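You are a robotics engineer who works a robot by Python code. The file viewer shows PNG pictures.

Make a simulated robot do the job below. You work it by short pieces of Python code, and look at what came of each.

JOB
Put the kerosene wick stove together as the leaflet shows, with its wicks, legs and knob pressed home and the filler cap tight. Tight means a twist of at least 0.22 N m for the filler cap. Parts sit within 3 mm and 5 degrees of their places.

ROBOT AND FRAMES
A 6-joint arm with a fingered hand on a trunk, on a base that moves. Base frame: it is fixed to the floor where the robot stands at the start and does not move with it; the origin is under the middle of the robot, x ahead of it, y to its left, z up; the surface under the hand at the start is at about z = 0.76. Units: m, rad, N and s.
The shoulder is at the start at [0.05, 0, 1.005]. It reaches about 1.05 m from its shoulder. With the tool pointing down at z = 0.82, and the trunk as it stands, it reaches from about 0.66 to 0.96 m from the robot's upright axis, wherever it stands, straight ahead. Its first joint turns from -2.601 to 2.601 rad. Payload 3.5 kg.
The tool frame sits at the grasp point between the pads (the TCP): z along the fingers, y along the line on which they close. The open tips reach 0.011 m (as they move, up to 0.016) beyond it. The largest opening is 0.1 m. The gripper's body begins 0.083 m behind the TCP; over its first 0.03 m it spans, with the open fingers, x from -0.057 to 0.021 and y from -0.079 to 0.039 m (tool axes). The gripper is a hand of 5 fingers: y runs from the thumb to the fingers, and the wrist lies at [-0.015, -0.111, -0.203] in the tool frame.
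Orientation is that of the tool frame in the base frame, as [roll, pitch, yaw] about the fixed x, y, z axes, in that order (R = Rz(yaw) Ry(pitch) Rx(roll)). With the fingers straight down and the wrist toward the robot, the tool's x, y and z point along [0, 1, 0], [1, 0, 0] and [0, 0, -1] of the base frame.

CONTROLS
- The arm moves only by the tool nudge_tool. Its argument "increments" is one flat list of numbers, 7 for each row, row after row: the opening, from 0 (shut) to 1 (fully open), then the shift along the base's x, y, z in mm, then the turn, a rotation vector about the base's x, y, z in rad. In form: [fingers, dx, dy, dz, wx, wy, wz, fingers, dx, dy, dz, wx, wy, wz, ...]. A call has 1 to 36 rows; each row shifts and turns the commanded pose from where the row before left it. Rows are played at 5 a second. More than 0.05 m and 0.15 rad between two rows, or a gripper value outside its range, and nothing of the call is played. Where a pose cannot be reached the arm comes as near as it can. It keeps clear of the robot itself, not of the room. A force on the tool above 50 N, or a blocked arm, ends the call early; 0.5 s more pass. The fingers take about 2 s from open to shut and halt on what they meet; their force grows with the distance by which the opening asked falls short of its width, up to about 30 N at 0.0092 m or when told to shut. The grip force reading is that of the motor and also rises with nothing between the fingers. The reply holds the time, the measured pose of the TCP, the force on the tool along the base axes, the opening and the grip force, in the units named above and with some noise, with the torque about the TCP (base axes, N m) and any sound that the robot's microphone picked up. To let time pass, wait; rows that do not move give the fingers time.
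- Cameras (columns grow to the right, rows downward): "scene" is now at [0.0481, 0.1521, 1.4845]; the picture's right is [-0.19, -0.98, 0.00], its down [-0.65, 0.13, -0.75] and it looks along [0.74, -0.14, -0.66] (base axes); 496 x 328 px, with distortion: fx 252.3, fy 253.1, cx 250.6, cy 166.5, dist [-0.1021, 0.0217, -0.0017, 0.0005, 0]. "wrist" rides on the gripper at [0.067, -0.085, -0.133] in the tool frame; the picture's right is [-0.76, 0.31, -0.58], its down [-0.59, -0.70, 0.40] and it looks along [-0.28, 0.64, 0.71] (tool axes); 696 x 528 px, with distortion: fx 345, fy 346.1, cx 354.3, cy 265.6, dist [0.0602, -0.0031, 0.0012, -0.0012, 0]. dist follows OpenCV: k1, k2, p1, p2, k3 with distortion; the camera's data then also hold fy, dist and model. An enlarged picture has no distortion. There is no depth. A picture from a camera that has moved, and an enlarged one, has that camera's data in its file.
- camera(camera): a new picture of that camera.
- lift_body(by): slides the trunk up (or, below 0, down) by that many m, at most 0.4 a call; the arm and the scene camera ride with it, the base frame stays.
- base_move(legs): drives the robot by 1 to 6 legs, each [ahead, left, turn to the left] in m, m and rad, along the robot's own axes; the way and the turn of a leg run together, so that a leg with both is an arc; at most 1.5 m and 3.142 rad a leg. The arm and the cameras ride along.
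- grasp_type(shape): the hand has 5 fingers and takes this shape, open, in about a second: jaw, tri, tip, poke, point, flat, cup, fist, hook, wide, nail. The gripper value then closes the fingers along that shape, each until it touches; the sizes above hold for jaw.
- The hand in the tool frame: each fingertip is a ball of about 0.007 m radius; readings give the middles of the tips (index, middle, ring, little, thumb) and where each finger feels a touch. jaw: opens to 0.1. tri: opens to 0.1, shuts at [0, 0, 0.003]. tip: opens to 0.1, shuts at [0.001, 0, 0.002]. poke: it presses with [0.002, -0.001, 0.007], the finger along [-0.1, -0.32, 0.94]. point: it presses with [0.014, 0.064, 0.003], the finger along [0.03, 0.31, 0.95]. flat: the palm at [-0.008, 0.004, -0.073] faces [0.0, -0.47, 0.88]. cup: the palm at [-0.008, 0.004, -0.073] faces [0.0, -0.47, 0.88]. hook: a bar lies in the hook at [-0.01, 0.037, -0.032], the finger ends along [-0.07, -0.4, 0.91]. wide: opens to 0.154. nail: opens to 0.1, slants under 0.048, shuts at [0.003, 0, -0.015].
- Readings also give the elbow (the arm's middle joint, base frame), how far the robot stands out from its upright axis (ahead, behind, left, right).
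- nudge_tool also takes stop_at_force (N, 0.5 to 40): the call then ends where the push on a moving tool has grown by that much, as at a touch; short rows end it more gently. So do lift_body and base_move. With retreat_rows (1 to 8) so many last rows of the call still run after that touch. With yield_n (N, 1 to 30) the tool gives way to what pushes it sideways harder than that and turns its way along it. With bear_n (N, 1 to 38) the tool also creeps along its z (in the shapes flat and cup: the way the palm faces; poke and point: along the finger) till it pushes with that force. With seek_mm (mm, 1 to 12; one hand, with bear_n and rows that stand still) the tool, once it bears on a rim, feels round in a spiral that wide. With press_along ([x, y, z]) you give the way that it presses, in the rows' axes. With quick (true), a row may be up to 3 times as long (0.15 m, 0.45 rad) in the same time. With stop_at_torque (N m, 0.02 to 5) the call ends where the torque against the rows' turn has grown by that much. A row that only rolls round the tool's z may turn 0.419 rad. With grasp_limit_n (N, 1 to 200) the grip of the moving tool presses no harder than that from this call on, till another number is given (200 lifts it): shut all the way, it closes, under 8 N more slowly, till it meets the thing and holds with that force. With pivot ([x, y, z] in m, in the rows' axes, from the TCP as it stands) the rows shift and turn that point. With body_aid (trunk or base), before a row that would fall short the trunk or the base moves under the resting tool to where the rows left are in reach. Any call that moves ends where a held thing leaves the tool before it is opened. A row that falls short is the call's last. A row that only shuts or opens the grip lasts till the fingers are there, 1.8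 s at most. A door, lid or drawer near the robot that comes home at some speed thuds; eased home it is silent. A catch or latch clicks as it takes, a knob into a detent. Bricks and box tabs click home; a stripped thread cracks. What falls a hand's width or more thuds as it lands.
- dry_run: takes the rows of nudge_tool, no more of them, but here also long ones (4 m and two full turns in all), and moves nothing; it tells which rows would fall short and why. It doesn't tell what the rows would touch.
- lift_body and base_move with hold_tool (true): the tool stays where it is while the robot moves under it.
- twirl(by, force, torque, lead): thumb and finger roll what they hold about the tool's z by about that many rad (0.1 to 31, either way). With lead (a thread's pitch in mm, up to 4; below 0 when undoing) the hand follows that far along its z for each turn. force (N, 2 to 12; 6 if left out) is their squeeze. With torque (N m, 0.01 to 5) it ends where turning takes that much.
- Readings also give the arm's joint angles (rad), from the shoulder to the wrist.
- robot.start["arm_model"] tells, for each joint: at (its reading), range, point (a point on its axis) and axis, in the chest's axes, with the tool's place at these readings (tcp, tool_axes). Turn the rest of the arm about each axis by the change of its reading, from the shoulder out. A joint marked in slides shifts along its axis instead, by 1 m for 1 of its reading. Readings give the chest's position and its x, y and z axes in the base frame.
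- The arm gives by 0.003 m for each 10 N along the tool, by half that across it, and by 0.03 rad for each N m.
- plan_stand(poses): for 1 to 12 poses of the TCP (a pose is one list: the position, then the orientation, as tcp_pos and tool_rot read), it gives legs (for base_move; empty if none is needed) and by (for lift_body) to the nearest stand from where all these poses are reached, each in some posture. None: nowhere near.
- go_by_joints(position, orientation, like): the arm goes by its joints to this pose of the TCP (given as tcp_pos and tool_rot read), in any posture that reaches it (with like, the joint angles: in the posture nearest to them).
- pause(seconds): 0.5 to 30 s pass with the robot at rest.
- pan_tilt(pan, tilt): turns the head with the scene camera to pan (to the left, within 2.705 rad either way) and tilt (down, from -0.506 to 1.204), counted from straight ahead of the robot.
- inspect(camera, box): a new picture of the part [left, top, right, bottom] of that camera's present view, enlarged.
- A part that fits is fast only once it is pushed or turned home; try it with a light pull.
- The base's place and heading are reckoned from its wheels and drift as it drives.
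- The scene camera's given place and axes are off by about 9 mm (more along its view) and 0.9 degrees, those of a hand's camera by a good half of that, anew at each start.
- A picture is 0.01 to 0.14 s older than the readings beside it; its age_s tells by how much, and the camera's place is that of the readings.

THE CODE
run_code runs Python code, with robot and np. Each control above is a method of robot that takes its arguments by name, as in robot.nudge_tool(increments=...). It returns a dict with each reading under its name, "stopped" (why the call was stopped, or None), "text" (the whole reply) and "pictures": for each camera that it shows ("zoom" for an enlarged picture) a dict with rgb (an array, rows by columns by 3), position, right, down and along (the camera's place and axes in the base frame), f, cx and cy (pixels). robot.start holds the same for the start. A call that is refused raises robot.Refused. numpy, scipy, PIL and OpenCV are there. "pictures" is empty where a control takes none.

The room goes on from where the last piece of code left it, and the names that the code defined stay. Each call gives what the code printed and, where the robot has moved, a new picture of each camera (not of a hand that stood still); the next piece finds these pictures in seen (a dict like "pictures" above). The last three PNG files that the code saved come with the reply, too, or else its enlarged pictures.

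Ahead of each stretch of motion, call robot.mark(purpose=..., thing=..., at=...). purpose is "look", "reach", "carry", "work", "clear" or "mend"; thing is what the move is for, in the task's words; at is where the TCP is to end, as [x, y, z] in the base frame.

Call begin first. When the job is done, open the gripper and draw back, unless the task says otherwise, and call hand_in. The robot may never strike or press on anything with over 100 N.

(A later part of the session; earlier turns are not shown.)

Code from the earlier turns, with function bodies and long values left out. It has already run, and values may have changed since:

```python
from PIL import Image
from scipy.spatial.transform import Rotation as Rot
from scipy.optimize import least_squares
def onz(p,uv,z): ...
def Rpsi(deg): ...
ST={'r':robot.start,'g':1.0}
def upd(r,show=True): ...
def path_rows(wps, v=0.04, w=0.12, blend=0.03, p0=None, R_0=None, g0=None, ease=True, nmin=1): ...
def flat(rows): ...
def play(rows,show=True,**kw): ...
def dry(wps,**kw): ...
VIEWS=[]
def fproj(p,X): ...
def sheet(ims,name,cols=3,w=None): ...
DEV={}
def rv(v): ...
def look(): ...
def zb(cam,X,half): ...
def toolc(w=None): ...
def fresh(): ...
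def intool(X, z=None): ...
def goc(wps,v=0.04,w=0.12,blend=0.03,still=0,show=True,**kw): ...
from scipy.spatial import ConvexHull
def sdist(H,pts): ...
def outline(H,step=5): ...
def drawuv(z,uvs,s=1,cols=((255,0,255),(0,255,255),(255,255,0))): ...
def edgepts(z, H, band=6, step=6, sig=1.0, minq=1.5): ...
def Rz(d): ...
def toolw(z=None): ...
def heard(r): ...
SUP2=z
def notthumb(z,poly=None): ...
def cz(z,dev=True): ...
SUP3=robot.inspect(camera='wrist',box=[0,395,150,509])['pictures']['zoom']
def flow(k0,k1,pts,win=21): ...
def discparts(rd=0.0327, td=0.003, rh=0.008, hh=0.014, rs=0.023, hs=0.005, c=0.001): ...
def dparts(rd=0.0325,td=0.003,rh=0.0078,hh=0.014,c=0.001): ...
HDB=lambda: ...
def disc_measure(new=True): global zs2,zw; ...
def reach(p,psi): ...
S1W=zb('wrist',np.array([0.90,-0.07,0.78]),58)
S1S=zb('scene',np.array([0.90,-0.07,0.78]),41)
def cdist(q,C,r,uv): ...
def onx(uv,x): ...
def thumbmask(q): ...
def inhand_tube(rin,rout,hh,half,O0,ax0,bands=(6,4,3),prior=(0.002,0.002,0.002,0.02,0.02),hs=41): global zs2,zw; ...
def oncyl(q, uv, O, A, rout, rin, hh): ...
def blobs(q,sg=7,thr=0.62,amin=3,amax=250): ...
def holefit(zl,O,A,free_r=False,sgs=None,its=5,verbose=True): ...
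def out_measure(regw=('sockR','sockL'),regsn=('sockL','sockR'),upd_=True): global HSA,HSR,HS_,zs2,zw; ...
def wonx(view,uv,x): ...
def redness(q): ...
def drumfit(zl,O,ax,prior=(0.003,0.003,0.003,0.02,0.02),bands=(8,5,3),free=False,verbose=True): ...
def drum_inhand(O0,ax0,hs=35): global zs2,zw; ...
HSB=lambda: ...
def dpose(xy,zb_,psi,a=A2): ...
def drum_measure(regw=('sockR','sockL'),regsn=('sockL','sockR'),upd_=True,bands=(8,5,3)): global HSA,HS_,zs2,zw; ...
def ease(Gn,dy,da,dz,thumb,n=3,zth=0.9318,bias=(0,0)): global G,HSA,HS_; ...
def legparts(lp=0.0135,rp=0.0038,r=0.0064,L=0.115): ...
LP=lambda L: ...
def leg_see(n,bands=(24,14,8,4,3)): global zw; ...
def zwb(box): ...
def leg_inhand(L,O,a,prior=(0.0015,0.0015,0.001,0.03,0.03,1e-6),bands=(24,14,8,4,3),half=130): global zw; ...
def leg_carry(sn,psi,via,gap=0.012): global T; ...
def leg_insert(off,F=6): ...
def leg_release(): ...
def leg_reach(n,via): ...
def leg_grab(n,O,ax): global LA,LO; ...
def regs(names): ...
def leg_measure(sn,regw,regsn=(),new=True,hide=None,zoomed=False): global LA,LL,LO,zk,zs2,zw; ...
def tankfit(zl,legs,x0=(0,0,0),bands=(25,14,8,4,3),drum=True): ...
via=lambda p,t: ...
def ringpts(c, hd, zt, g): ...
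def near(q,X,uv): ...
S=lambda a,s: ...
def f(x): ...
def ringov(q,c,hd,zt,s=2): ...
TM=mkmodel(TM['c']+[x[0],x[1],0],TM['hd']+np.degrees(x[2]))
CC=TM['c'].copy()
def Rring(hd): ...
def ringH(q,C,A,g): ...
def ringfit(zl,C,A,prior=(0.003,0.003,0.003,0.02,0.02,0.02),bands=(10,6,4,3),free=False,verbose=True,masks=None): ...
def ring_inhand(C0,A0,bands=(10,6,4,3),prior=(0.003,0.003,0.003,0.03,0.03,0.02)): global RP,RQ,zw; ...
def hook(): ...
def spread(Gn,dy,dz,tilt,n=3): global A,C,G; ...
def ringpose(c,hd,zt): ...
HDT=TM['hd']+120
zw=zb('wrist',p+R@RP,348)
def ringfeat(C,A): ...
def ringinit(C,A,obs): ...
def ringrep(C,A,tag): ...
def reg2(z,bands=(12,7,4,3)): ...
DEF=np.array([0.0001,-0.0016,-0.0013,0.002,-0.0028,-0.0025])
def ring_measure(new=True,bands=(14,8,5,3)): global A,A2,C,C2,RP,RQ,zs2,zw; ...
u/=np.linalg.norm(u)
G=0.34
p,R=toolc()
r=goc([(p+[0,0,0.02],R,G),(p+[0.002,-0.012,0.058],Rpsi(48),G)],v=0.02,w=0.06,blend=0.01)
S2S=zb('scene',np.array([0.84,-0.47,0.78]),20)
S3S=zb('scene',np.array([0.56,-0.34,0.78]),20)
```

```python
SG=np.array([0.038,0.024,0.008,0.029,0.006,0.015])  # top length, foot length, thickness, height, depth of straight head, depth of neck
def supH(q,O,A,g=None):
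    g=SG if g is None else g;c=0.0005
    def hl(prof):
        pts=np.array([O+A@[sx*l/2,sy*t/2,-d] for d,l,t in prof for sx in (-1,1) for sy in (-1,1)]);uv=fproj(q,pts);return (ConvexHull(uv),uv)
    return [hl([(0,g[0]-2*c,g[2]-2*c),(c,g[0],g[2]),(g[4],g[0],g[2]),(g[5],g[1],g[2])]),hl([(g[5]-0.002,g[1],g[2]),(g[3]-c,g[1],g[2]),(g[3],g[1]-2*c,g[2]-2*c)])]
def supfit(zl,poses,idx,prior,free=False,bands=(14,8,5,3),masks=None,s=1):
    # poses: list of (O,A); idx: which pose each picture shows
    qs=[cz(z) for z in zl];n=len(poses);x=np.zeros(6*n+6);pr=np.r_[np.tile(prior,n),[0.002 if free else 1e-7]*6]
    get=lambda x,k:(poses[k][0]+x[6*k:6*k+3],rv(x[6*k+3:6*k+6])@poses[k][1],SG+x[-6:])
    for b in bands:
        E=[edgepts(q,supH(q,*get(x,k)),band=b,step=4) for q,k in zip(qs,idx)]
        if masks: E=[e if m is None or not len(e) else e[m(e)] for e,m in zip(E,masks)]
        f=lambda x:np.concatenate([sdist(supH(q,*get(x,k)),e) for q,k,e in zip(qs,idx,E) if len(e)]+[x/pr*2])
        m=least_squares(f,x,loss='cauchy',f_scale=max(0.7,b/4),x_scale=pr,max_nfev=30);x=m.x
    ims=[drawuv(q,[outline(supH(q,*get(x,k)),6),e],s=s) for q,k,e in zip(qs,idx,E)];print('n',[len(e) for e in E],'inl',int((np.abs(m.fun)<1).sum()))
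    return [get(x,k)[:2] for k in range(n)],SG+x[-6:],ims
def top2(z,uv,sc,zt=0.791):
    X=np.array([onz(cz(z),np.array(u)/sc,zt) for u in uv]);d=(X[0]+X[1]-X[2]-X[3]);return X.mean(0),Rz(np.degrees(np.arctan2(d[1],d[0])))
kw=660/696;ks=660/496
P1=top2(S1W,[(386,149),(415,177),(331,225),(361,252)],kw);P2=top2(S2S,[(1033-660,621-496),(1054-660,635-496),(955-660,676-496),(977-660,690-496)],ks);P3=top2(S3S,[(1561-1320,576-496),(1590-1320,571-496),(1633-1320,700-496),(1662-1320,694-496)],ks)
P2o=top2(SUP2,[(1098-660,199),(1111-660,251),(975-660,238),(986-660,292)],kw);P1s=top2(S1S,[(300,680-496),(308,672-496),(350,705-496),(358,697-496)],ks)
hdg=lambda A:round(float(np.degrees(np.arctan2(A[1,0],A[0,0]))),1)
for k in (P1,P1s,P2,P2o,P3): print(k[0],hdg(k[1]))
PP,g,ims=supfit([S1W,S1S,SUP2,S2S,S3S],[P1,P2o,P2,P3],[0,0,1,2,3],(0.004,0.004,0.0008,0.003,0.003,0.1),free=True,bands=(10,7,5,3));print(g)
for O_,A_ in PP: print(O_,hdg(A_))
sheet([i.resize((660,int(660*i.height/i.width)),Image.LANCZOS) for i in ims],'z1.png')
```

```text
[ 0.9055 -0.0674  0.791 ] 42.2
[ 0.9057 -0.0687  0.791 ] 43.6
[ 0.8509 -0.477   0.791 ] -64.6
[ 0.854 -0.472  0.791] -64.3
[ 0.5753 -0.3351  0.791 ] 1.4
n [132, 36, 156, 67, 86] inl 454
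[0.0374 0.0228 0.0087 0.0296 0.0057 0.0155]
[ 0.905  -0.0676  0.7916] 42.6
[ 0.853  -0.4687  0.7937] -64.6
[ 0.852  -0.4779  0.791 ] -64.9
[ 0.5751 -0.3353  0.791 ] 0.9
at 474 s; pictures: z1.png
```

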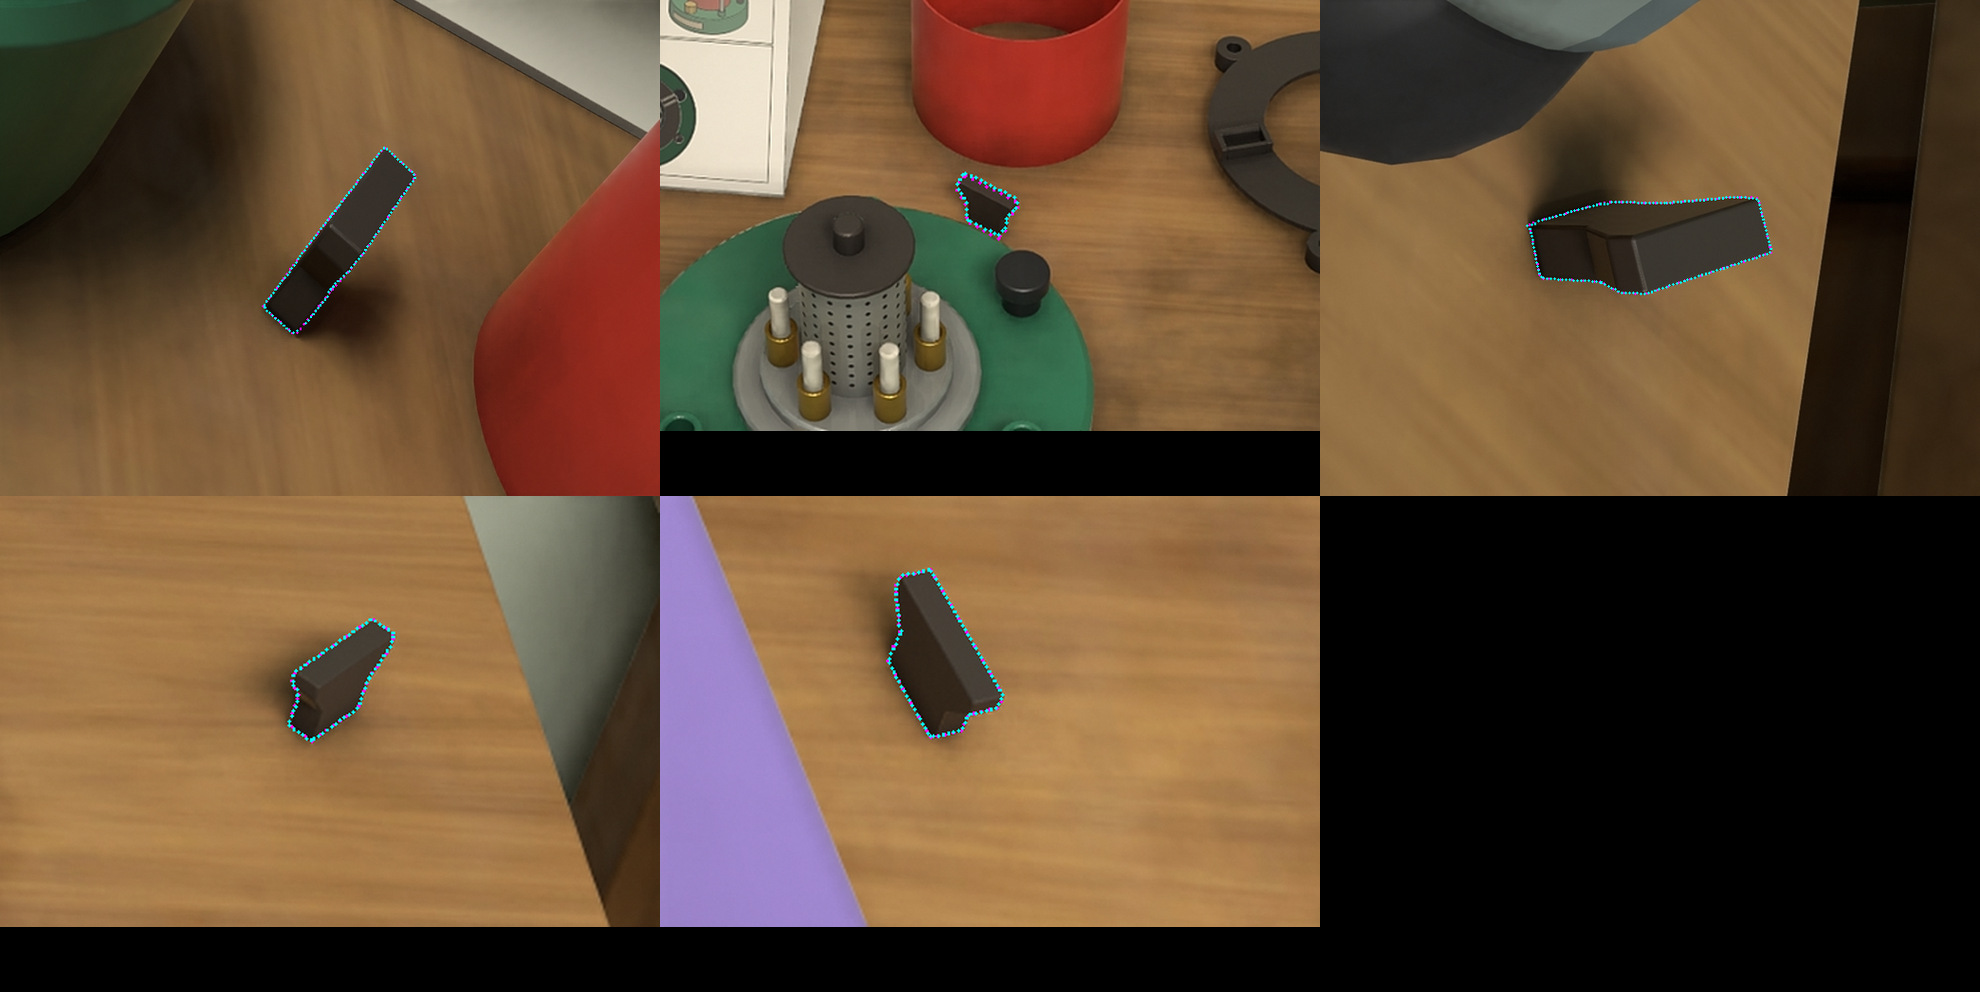

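```python
SG=g.copy();SUP={1:PP[0],2:PP[2],3:PP[3]}
SL={k:(np.r_[CC[:2]+0.07305*np.array([np.cos(np.radians(a)),np.sin(np.radians(a))]),0.9633],a) for k,a in (('A',TM['hd']+60),('B',TM['hd']+180),('C',TM['hd']-60))};print(SL)
def reach2(p,Rw):
    rows=path_rows([(np.r_[p[:2],1.0] if p[2]<0.9 and False else p,Rw,None)],v=0.1,w=0.3,blend=0,ease=False);t=robot.dry_run(increments=flat(rows))['text'];return t.split('\n')[0][:330]
for k,pss in ((1,(42.6,)),(2,(25.1,-64.9)),(3,(90.9,0.9,-89.1))):
    for ps in pss: print(k,ps,reach2(SUP[k][0]+[0,0,-0.004],Rpsi(ps)))
print('1 tilted',reach2(SUP[1][0]+[0,0,0.0],Rpsi(42.6)@rv([0,0.2,0])))
for k,pss in (('A',(43.4,-46.6)),('B',(73.4,-16.6)),('C',(13.4,103.4,-76.6))):
    for ps in pss: print(k,ps,reach2(SL[k][0]+[0,0,0.035],Rpsi(ps)))
```

```text
{'A': (array([0.823 , 0.0916, 0.9633]), np.float64(43.44626533917713)), 'B': (array([0.7   , 0.0622, 0.9633]), np.float64(163.44626533917713)), 'C': (array([ 0.787 , -0.0297,  0.9633]), np.float64(-76.55373466082287))}
1 42.6 every row is in reach
2 25.1 would fall short: row 6 (row 6: joint 3 at its end (1 is at the shoulder); short by 0.031 m and 0.017 rad; the last pose is in reach with the trunk moved by -0.15 m; with body_aid the robot looks for a place from which the rows are in reach)
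2 -64.9 every row is in reach
3 90.9 every row is in reach
3 0.9 every row is in reach
3 -89.1 would fall short: row 3, 4, 5, 6, 7, 8 (row 3: joint 3 at its end (1 is at the shoulder); short by 0.049 m and 0.262 rad; another posture of the arm reaches the last pose; with body_aid the robot looks for a place from which the rows are in reach)
1 tilted every row is in reach
A 43.4 every row is in reach
A -46.6 every row is in reach
B 73.4 every row is in reach
B -16.6 would fall short: row 3, 4 (row 3: joint 3 at its end (1 is at the shoulder); short by 0.01 m and 0.14 rad; the last pose is in reach with the trunk moved by -0.15 m; with body_aid the robot looks for a place from which the rows are in reach)
C 13.4 every row is in reach
C 103.4 every row is in reach
C -76.6 every row is in reach
at 474 s; pictures: scene, wrist
```

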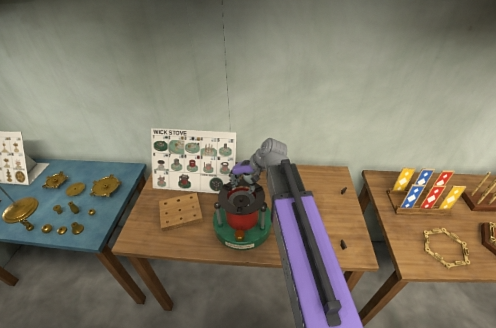

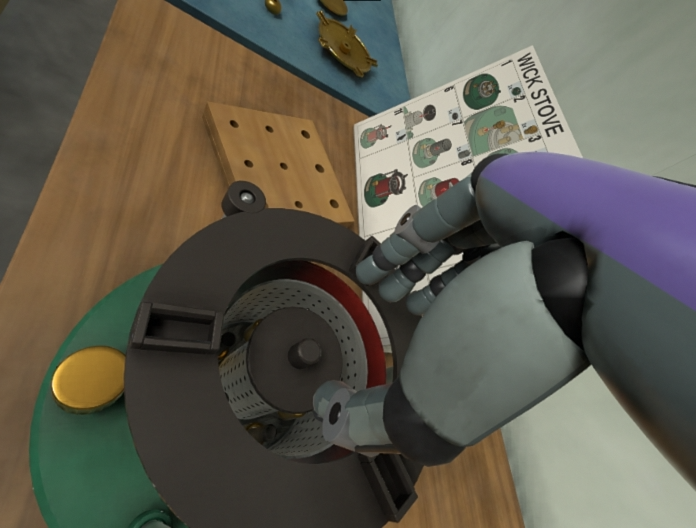

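```python
def suppose(O,hd,mode,tilt):
    # tool orientation for a pinch along ('L') or across ('T') a support with heading hd
    return Rpsi(hd+(0 if mode=='L' else 90))@rv([0,tilt,0])
O1,A1=SUP[1];RW=suppose(O1,hdg(A1),'L',0.2);PL=np.array([0.0005,-0.002,0.003]);t=O1-[0,0,0.003]-RW@PL
wps=[((0.85,-0.04,1.0),Rpsi(45)@rv([0,0.1,0]),0.5),((t[0]+0.004,t[1]-0.014,0.96),RW,0.62),(t+[0,0,0.034],RW,0.65)]
dry(wps+[(t,RW,0.6)])
robot.mark(purpose='reach',thing='pan support',at=[float(v) for v in t])
r=goc(wps,v=0.036,w=0.1,blend=0.03)
r=upd(robot.grasp_type(shape='tip'));ST['g']=1.0
def sup_see(O,A,half=80,bands=(26,16,9,5,3),prior=(0.004,0.004,0.0012,0.004,0.004,0.06)):
    global zw
    V=look();zw=zb('wrist',O-[0,0,0.012],half);PP,_,ims=supfit([zw],[(O,A)],[0],prior,bands=bands,masks=[notthumb(zw)],s=1.4);ims[0].save('z1.png')
    O,A=PP[0];p,R=toolw();print('top',O,hdg(A),'in tool',(intool(O,zw)*1e3).round(1),'axis in tool',(R.T@A[:,0]).round(3));return O,A
O1,A1=sup_see(O1,A1)
```

```text
every row is in reach
fingertips at the last pose, as now bent (base frame): [[0.928, -0.039, 0.788], [0.939, -0.051, 0.785], [0.951, -0.063, 0.786], [0.963, -0.075, 0.796], [0.882, -0.089, 0.788]]
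t 476.7 p [ 0.9067 -0.0686  0.825 ] tilt/psi [11.23 -0.03 42.46] F [0.9, -0.1, -0.9] T [-0.02, -0.02, 0.03] gap 0.0997 gf 0.1 STOP: None
   cam-based [ 0.9066 -0.0692  0.8266] [11.24 -0.16 42.52] err mm [-0.6 -2.1  1.2]
t 477.6 p [ 0.9068 -0.0687  0.8251] tilt/psi [11.23 -0.03 42.46] F [-0.2, 0.0, 1.1] T [-0.01, -0.01, -0.04] gap 0.0996 gf 0.1 STOP: None
view 154 cam in tool [  65.4  -85.7 -134.5]
n [157] inl 155
top [ 0.9072 -0.0675  0.7931] 42.6 in tool [-5.6  1.4 33.2] axis in tool [0.001 1.    0.001]
at 478 s; pictures: scene, wrist, z1.png
```

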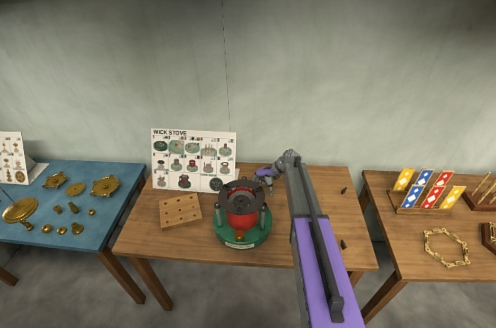

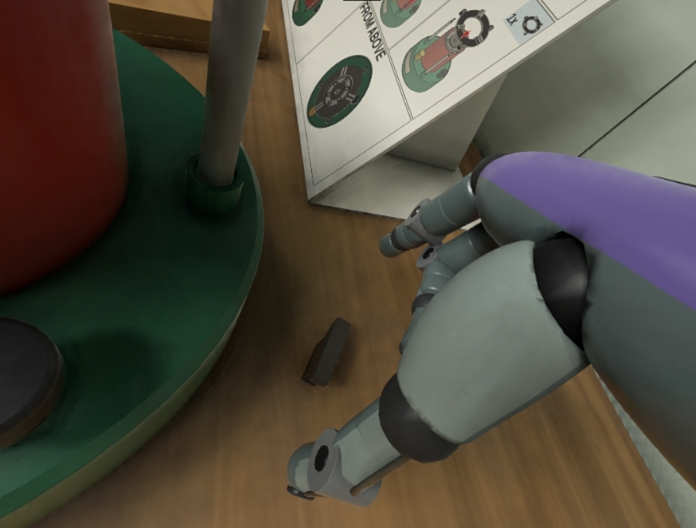

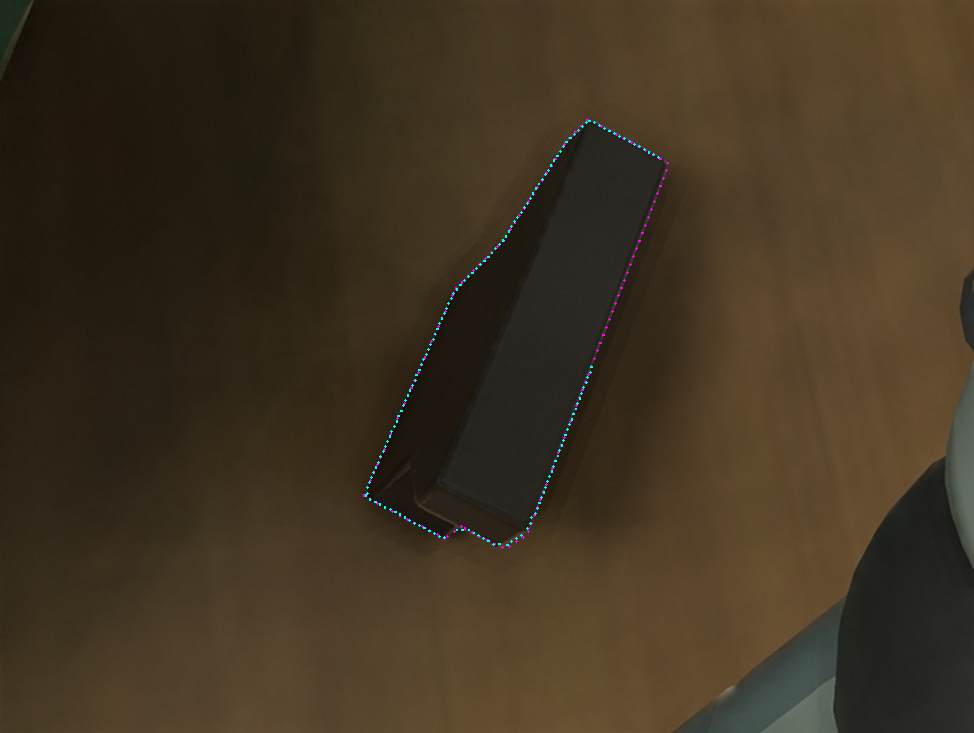

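```python
from PIL import Image
a=robot.camera(camera='scene')['pictures']['scene']['rgb'];b=robot.camera(camera='wrist')['pictures']['wrist']['rgb']
Image.fromarray(a).resize((992,656)).save('a.png');Image.fromarray(b).resize((1044,792)).save('b.png')
```

```text
at 478 s; pictures: a.png, b.png
```

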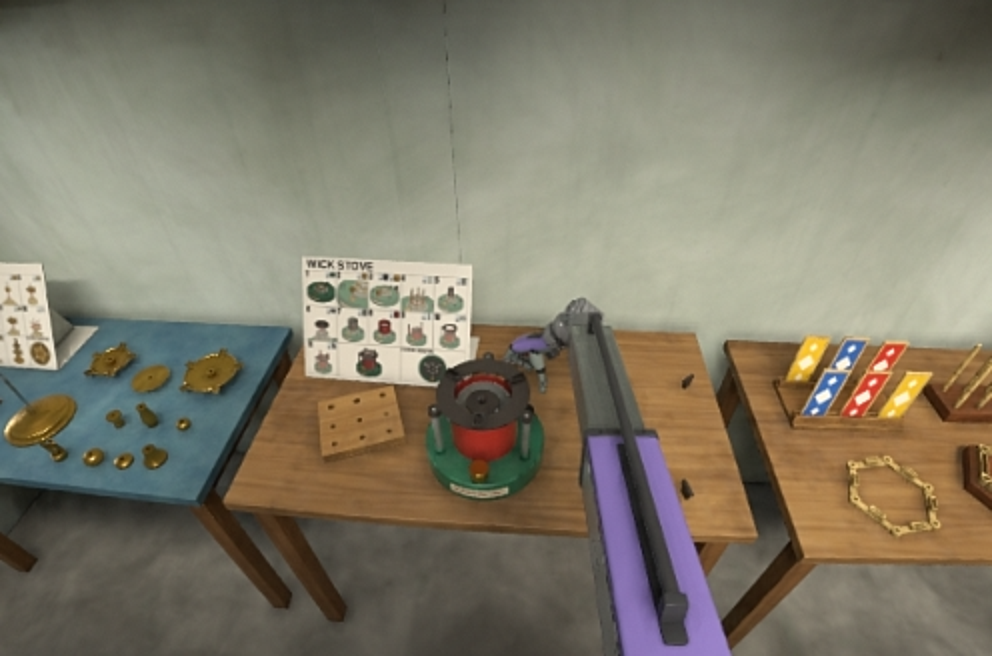

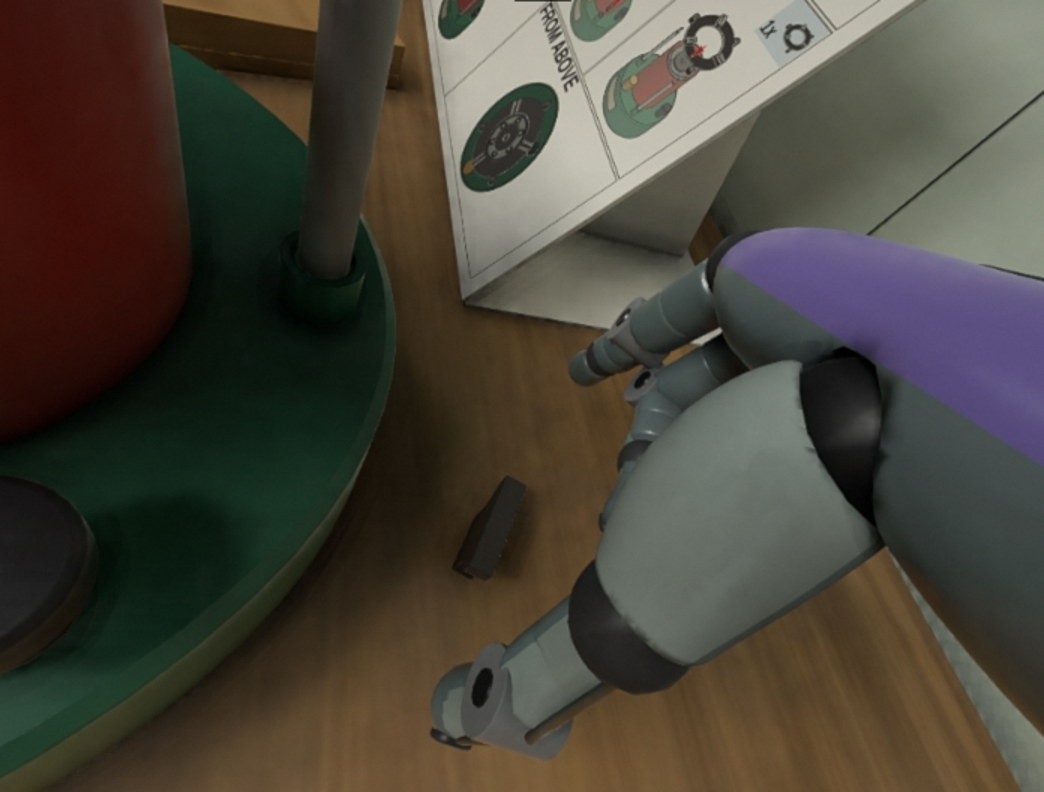

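```python
p,R=fresh()
On=p+R@intool(O1,zw);print(On,O1,p)
t=On-[0,0,0.003]-RW@PL;print(t)
robot.mark(purpose='reach',thing='pan support',at=[float(x) for x in t])
r=goc([(t+[0,0,0.012],RW,0.62),(t,RW,0.52)],v=0.012,w=0.1,blend=0.004,still=1,stop_at_force=4)
print(r['fingertips'],r.get('touch'))
O1b,A1b=sup_see(O1,A1,half=90,bands=(12,8,5,3))
```

```text
[ 0.9072 -0.0675  0.7931] [ 0.9072 -0.0675  0.7931] [ 0.9068 -0.0692  0.8267]
[ 0.9094 -0.067   0.793 ]
t 479.8 p [ 0.9113 -0.066   0.7902] tilt/psi [11.63 -0.2  42.43] F [-0.3, 0.5, 0.4] T [-0.04, 0.0, 0.03] gap 0.0565 gf 1.5 STOP: None
   cam-based [ 0.9128 -0.0661  0.7913] [11.59 -0.39 42.55] err mm [ 3.3  0.8 -1.6]
[[-0.0003, 0.0319, 0.0032], [-0.0085, -0.0121, -0.0317], [-0.0247, -0.0163, -0.0412], [-0.033, -0.0156, -0.0497], [-0.0008, -0.0339, 0.0028]] None
view 155 cam in tool [  64.5  -84.6 -134. ]
n [149] inl 141
top [ 0.9085 -0.0668  0.7915] 42.2 in tool [ 2.4 -3.6  0.3] axis in tool [-0.006  1.     0.004]
at 480 s; pictures: scene, wrist, z1.png
```

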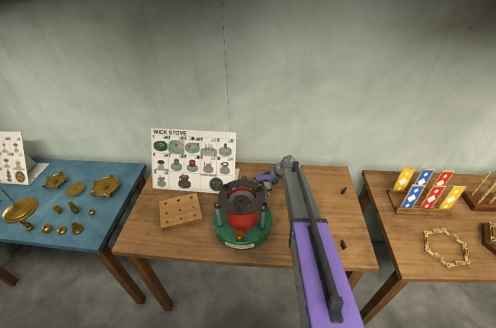

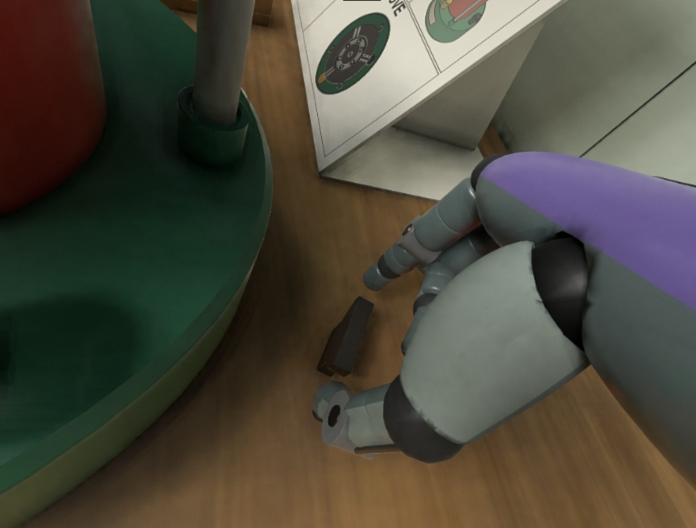

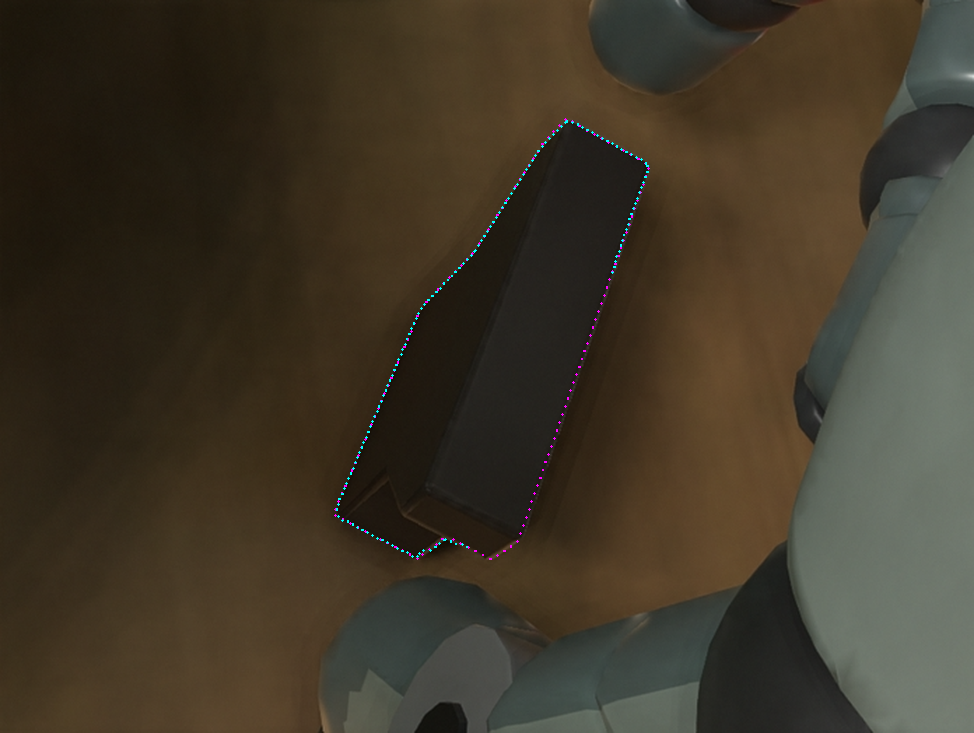

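```python
z2=zb('wrist',O1b-[0,0,0.004],110);q=cz(z2);pw,Rw_=toolw(z2)
ft=np.array(ST['r']['fingertips'])
S=[]
for k in (0,4):
    c=pw+Rw_@ft[k];d=c-q['position'];d/=np.linalg.norm(d);u=np.cross(d,[0,0,1]);u/=np.linalg.norm(u);v=np.cross(d,u)
    tt=np.linspace(0,2*np.pi,40);S.append(fproj(q,c+0.007*(np.cos(tt)[:,None]*u+np.sin(tt)[:,None]*v)))
drawuv(q,[np.vstack(S),outline(supH(q,O1b,A1b),6)],s=1.4).save('z1.png')
```

```text
at 480 s; pictures: z1.png
```

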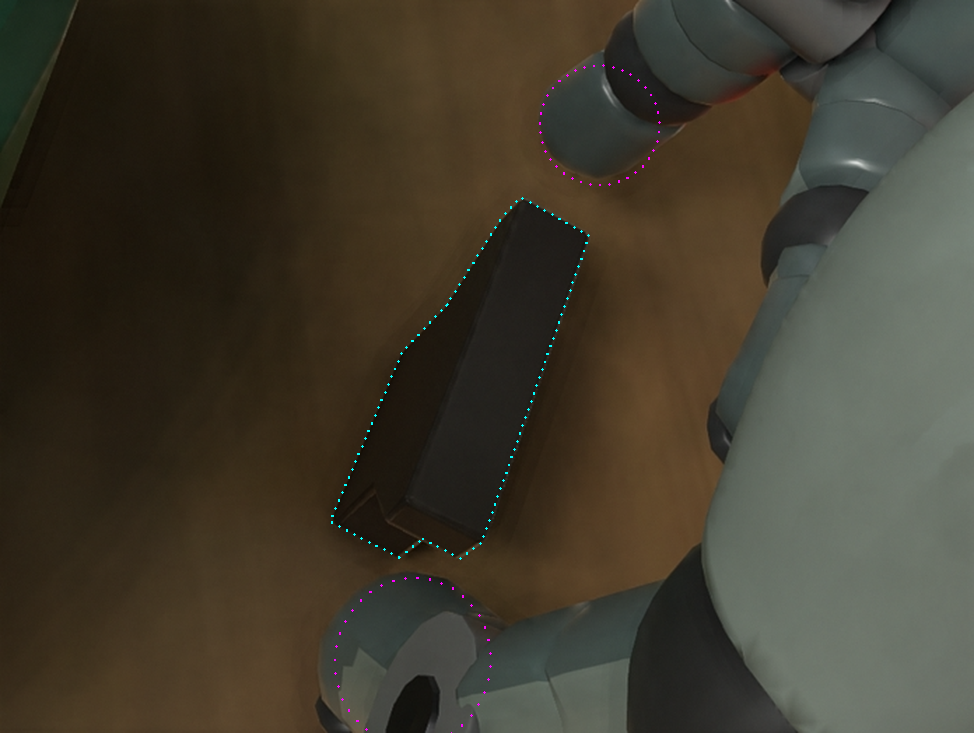

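```python
p,R=fresh()
ct=intool(O1b-[0,0,0.003],zw);print(ct*1e3)
d=R@(ct-np.array([0.0001,-0.002,0.003]));print(d*1e3)
rows=[[0.48,*(d*1e3*0.6),0,0,0],[0.45,*(d*1e3*0.4),0,0,0],[0.45,0,0,0,0,0,0],[0.0,0,0,0,0,0,0],[0.0,0,0,0,0,0,0]]
r=play(rows,grasp_limit_n=10)
print(r['fingertips'],r.get('touch'))
O1c,A1c=sup_see(O1b,A1b,half=100,bands=(12,8,5,3),prior=(0.003,0.003,0.002,0.05,0.05,0.06))
print(A1c[:,2])
```

```text
[ 1.7799 -3.5979  3.2695]
[-2.327   0.1714  0.0626]
t 488.1 p [ 0.9076 -0.0666  0.7901] tilt/psi [11.63 -0.2  42.43] F [-0.9, -0.2, 0.5] T [0.0, 0.0, 0.03] gap 0.0381 gf 10.0 STOP: None
[[0.0005, 0.034, 0.0044], [-0.0084, -0.0157, -0.0416], [-0.0226, -0.0193, -0.0488], [-0.0314, -0.018, -0.0596], [0.0004, -0.0136, 0.0032]] [[0.0009, 0.0297, 0.0017], None, None, None, [0.0002, -0.008, 0.0034]]
view 156 cam in tool [  66.   -83.7 -132.4]
n [43] inl 37
top [ 0.9142 -0.0632  0.7814] 39.9 in tool [-3.8  5.4  8. ] axis in tool [-0.052  0.998  0.034]
[-0.0103  0.0699  0.9975]
at 488 s; pictures: scene, wrist, z1.png
```

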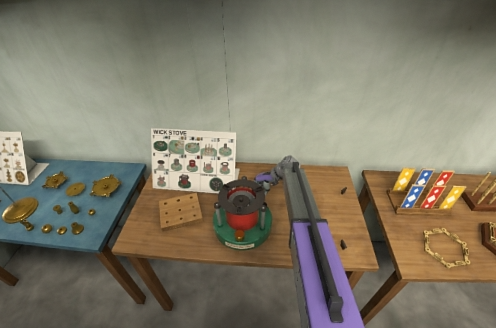

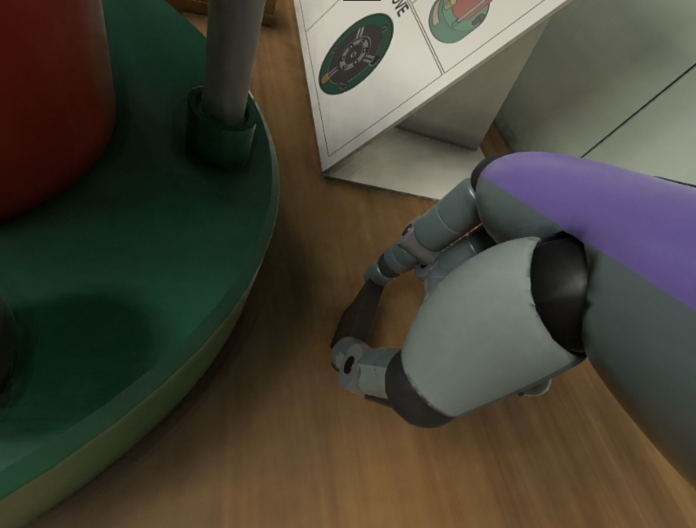

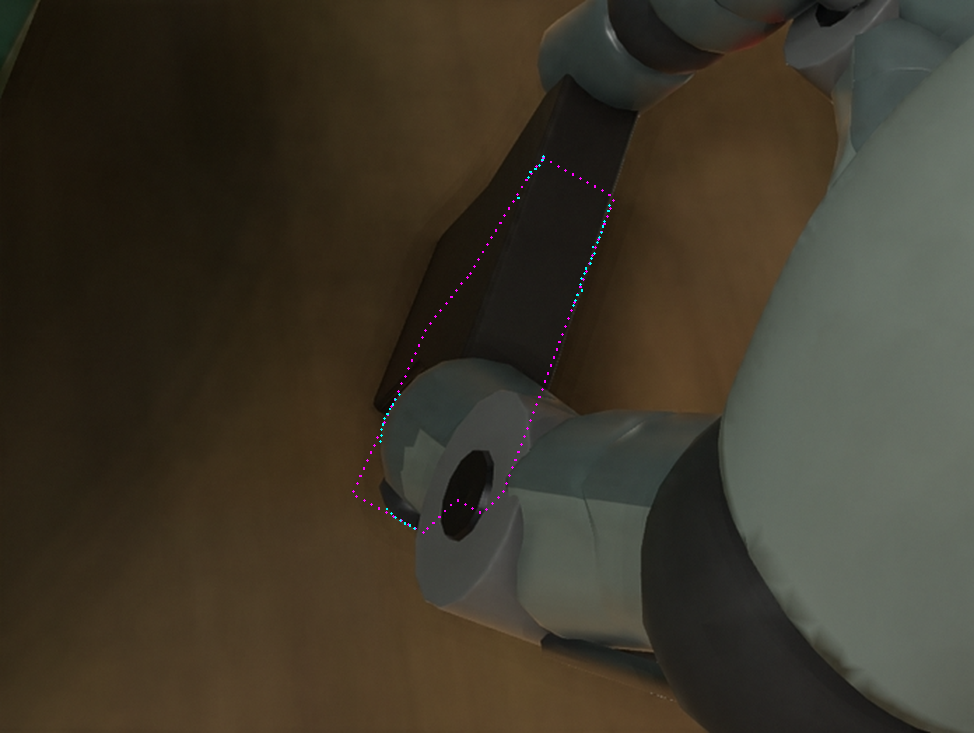

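```python
pw,Rw_=toolw(zw)
Og=pw+Rw_@np.array([0.001,0.0108,0.0003]);print(Og)
def notfing(z,rad=(0.008,0.0105)):
    q=cz(z);pw,Rw_=toolw(z);ft=np.array(ST['r']['fingertips']);C=[];Rr=[]
    for k,ra in zip((0,4),rad):
        c=pw+Rw_@ft[k];C.append(fproj(q,c[None])[0]);Rr.append(ra*q['f']/((c-q['position'])@q['along']))
    return lambda e:np.all([np.linalg.norm(e-c,axis=1)>r_ for c,r_ in zip(C,Rr)],0)
PP,_,ims=supfit([zw],[(Og,A1b)],[0],(0.002,0.002,0.001,0.05,0.05,0.06),bands=(14,9,5,3),masks=[notfing(zw)],s=1.4);ims[0].save('z1.png')
O,A=PP[0];print(O,hdg(A),A[:,2],(intool(O,zw)*1e3).round(1),(Rw_.T@A).round(3))
```

```text
[ 0.916  -0.0573  0.7899]
n [97] inl 100
[ 0.9161 -0.0581  0.7897] 42.7 [-0.0012  0.0043  1.    ] [ 0.2 10.3  0.4] [[ 0.003  0.979  0.202]
 [ 1.    -0.004  0.008]
 [ 0.009  0.202 -0.979]]
at 488 s; pictures: z1.png
```

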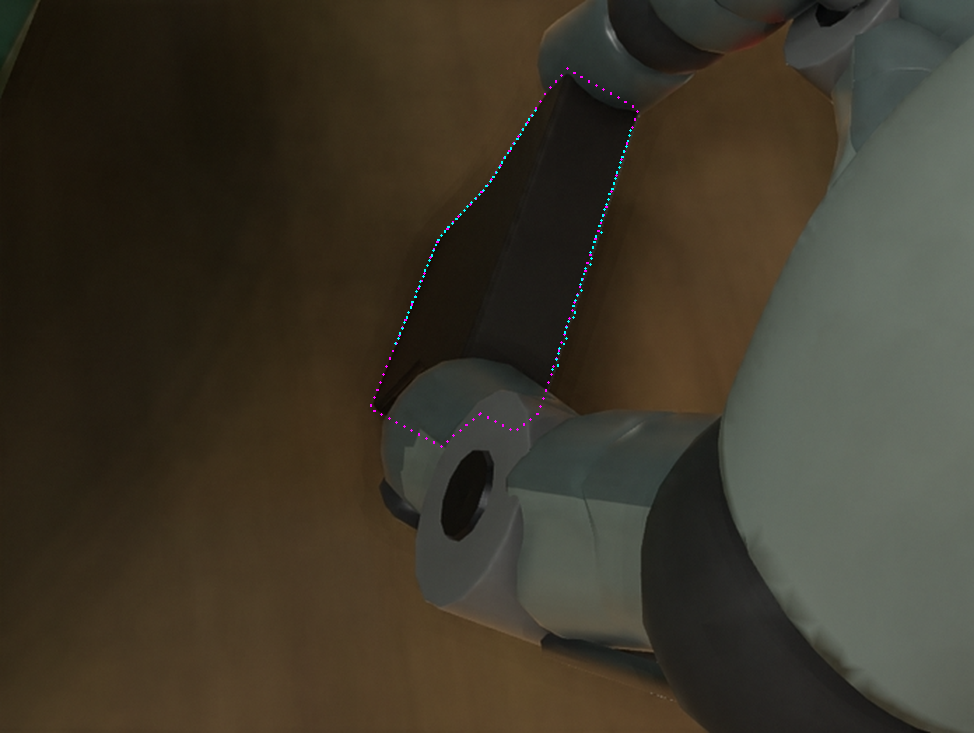

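```python
Tin=intool(O,zw);Ain=Rw_.T@A
RA=Rz(SL['A'][1])@Ain.T
print(Rot.from_matrix(RA@RW.T).as_rotvec().round(3))
tA=np.r_[SL['A'][0][:2],0.9633+SG[3]+0.007]-RA@Tin;print(tA)
p,R=fresh()
wps=[(p+[0,0,0.03],R,0.0),(np.r_[p[:2],0.97],R,0.0),(np.array([0.885,-0.035,1.022]),RA,0.0),(tA+[0.008,-0.014,0.02],RA,0.0),(tA,RA,0.0)]
dry(wps)
robot.mark(purpose='carry',thing='pan support',at=[float(x) for x in tA-[0,0,0.016]])
rows=[[0,0,0,3,0,0,0],[0,0,0,6,0,0,0],[0,0,0,10,0,0,0]]
r=play(rows)
print(r['fingertips'],r.get('touch'))
V=look();zw=zb('wrist',toolw()[0]+toolw()[1]@(Tin+[0,0,0.012]),100);pw,Rw_=toolw(zw)
PP,_,ims=supfit([zw],[(pw+Rw_@Tin,Rw_@Ain)],[0],(0.002,0.002,0.001,0.05,0.05,0.06),bands=(14,9,5,3),masks=[notfing(zw)],s=1.4);ims[0].save('z1.png')
O,A=PP[0];print(O,hdg(A),A[:,2],(intool(O,zw)*1e3).round(1),(Rw_.T@A).round(3))
```

```text
[ 0.008 -0.003  0.01 ]
[0.8157 0.0843 1.0002]
every row is in reach
fingertips at the last pose, as now bent (base frame): [[0.841, 0.11, 0.998], [0.816, 0.063, 1.041], [0.825, 0.049, 1.045], [0.832, 0.042, 1.053], [0.806, 0.077, 0.998]]
t 489.2 p [ 0.9088 -0.0648  0.8091] tilt/psi [11.52 -0.2  42.43] F [-0.3, 0.0, -0.3] T [-0.01, 0.0, -0.01] gap 0.0381 gf 10.2 STOP: None
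[[0.0005, 0.034, 0.0044], [-0.0086, -0.0148, -0.049], [-0.0229, -0.0181, -0.0545], [-0.0326, -0.0172, -0.062], [0.0004, -0.0136, 0.0032]] [[0.0009, 0.029, 0.0015], None, None, None, [0.0003, -0.0092, 0.003]]
view 157 cam in tool [  65.3  -85.7 -133.8]
n [97] inl 109
[ 0.9162 -0.0581  0.8097] 42.7 [0.006  0.0023 1.    ] [ 0.2 10.4  0.4] [[ 0.003  0.98   0.197]
 [ 1.    -0.005  0.011]
 [ 0.012  0.197 -0.98 ]]
at 489 s; pictures: scene, wrist, z1.png
```

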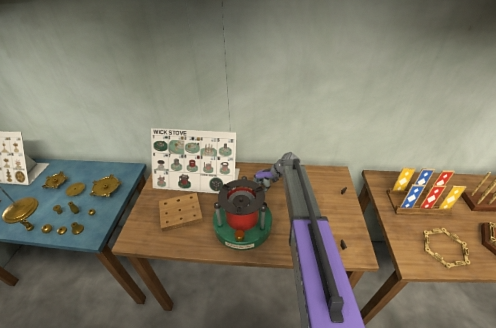

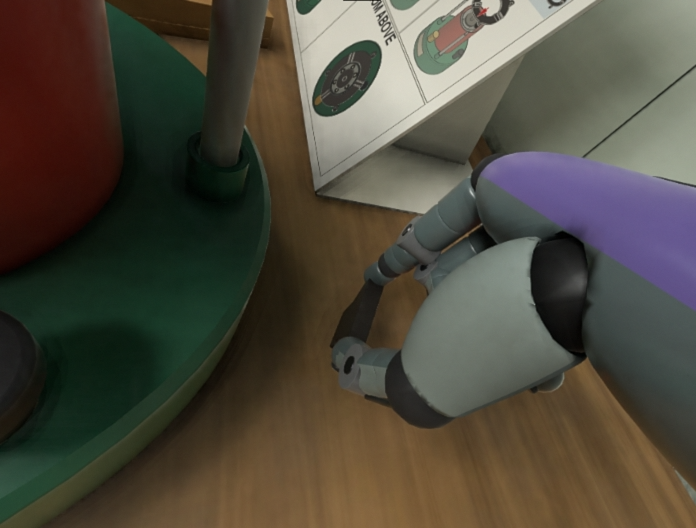

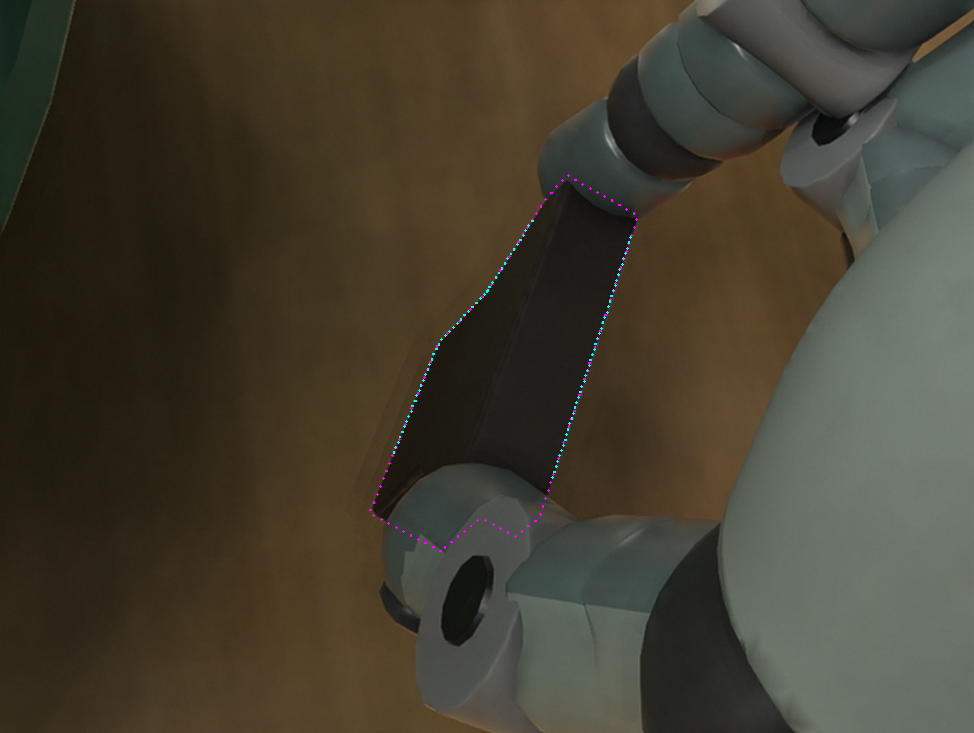

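```python
Tin=intool(O,zw);Ain=Rw_.T@A
RA=Rz(SL['A'][1])@Ain.T
tA=np.r_[SL['A'][0][:2],0.9633+SG[3]+0.007]-RA@Tin;print(tA)
p,R=fresh()
wps=[(np.r_[p[:2],0.965],R,0.0),(np.array([0.885,-0.035,1.022]),RA,0.0),(tA+[0.006,-0.010,0.018],RA,0.0),(tA,RA,0.0)]
r=goc(wps,v=0.025,w=0.1,blend=0.03,still=1)
print(r['fingertips'],r.get('touch'))
V=look();DEV[len(VIEWS)-1]=DEF.copy()
zw=zb('wrist',SL['A'][0]+[0,0,0.012],100);pw,Rw_=toolw(zw)
PP,_,ims=supfit([zw],[(pw+Rw_@Tin,Rw_@Ain)],[0],(0.002,0.002,0.001,0.05,0.05,0.06),bands=(9,5,3),masks=[notfing(zw)],s=1.4);ims[0].save('z1.png')
O,A=PP[0];print(O,hdg(A),A[:,2],(intool(O,zw)*1e3).round(1),(Rw_.T@A).round(3))
Image.fromarray(np.clip((zw['rgb']/255.)**0.6*255,0,255).astype(np.uint8)).resize((1392,1056)).save('z2.png')
```

```text
[0.8156 0.0843 1.0002]
t 493.0 p [0.8153 0.0852 1.0018] tilt/psi [11.52 -0.48 43.4 ] F [-0.2, 0.5, -0.2] T [-0.02, 0.0, -0.02] gap 0.0336 gf 10.2 STOP: None
   cam-based [0.8165 0.0842 1.001 ] [11.43 -0.52 43.52] err mm [ 0.9 -0.1  0.9]
[[-0.0007, 0.0343, 0.0037], [-0.0086, -0.0148, -0.049], [-0.0231, -0.0198, -0.0559], [-0.0326, -0.0172, -0.062], [0.0006, -0.0142, 0.0029]] [[-0.0014, 0.0288, 0.0016], None, None, None, [-0.0001, -0.0092, 0.0036]]
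view 158 cam in tool [  63.8  -85.  -132.4]
n [97] inl 107
[0.825  0.0897 0.9999] 41.0 [ 0.0043 -0.0043  1.    ] [-0.4 10.6  0.2] [[-0.043  0.98   0.192]
 [ 0.999  0.042  0.013]
 [ 0.004  0.192 -0.981]]
at 493 s; pictures: scene, wrist, z1.png, z2.png
```

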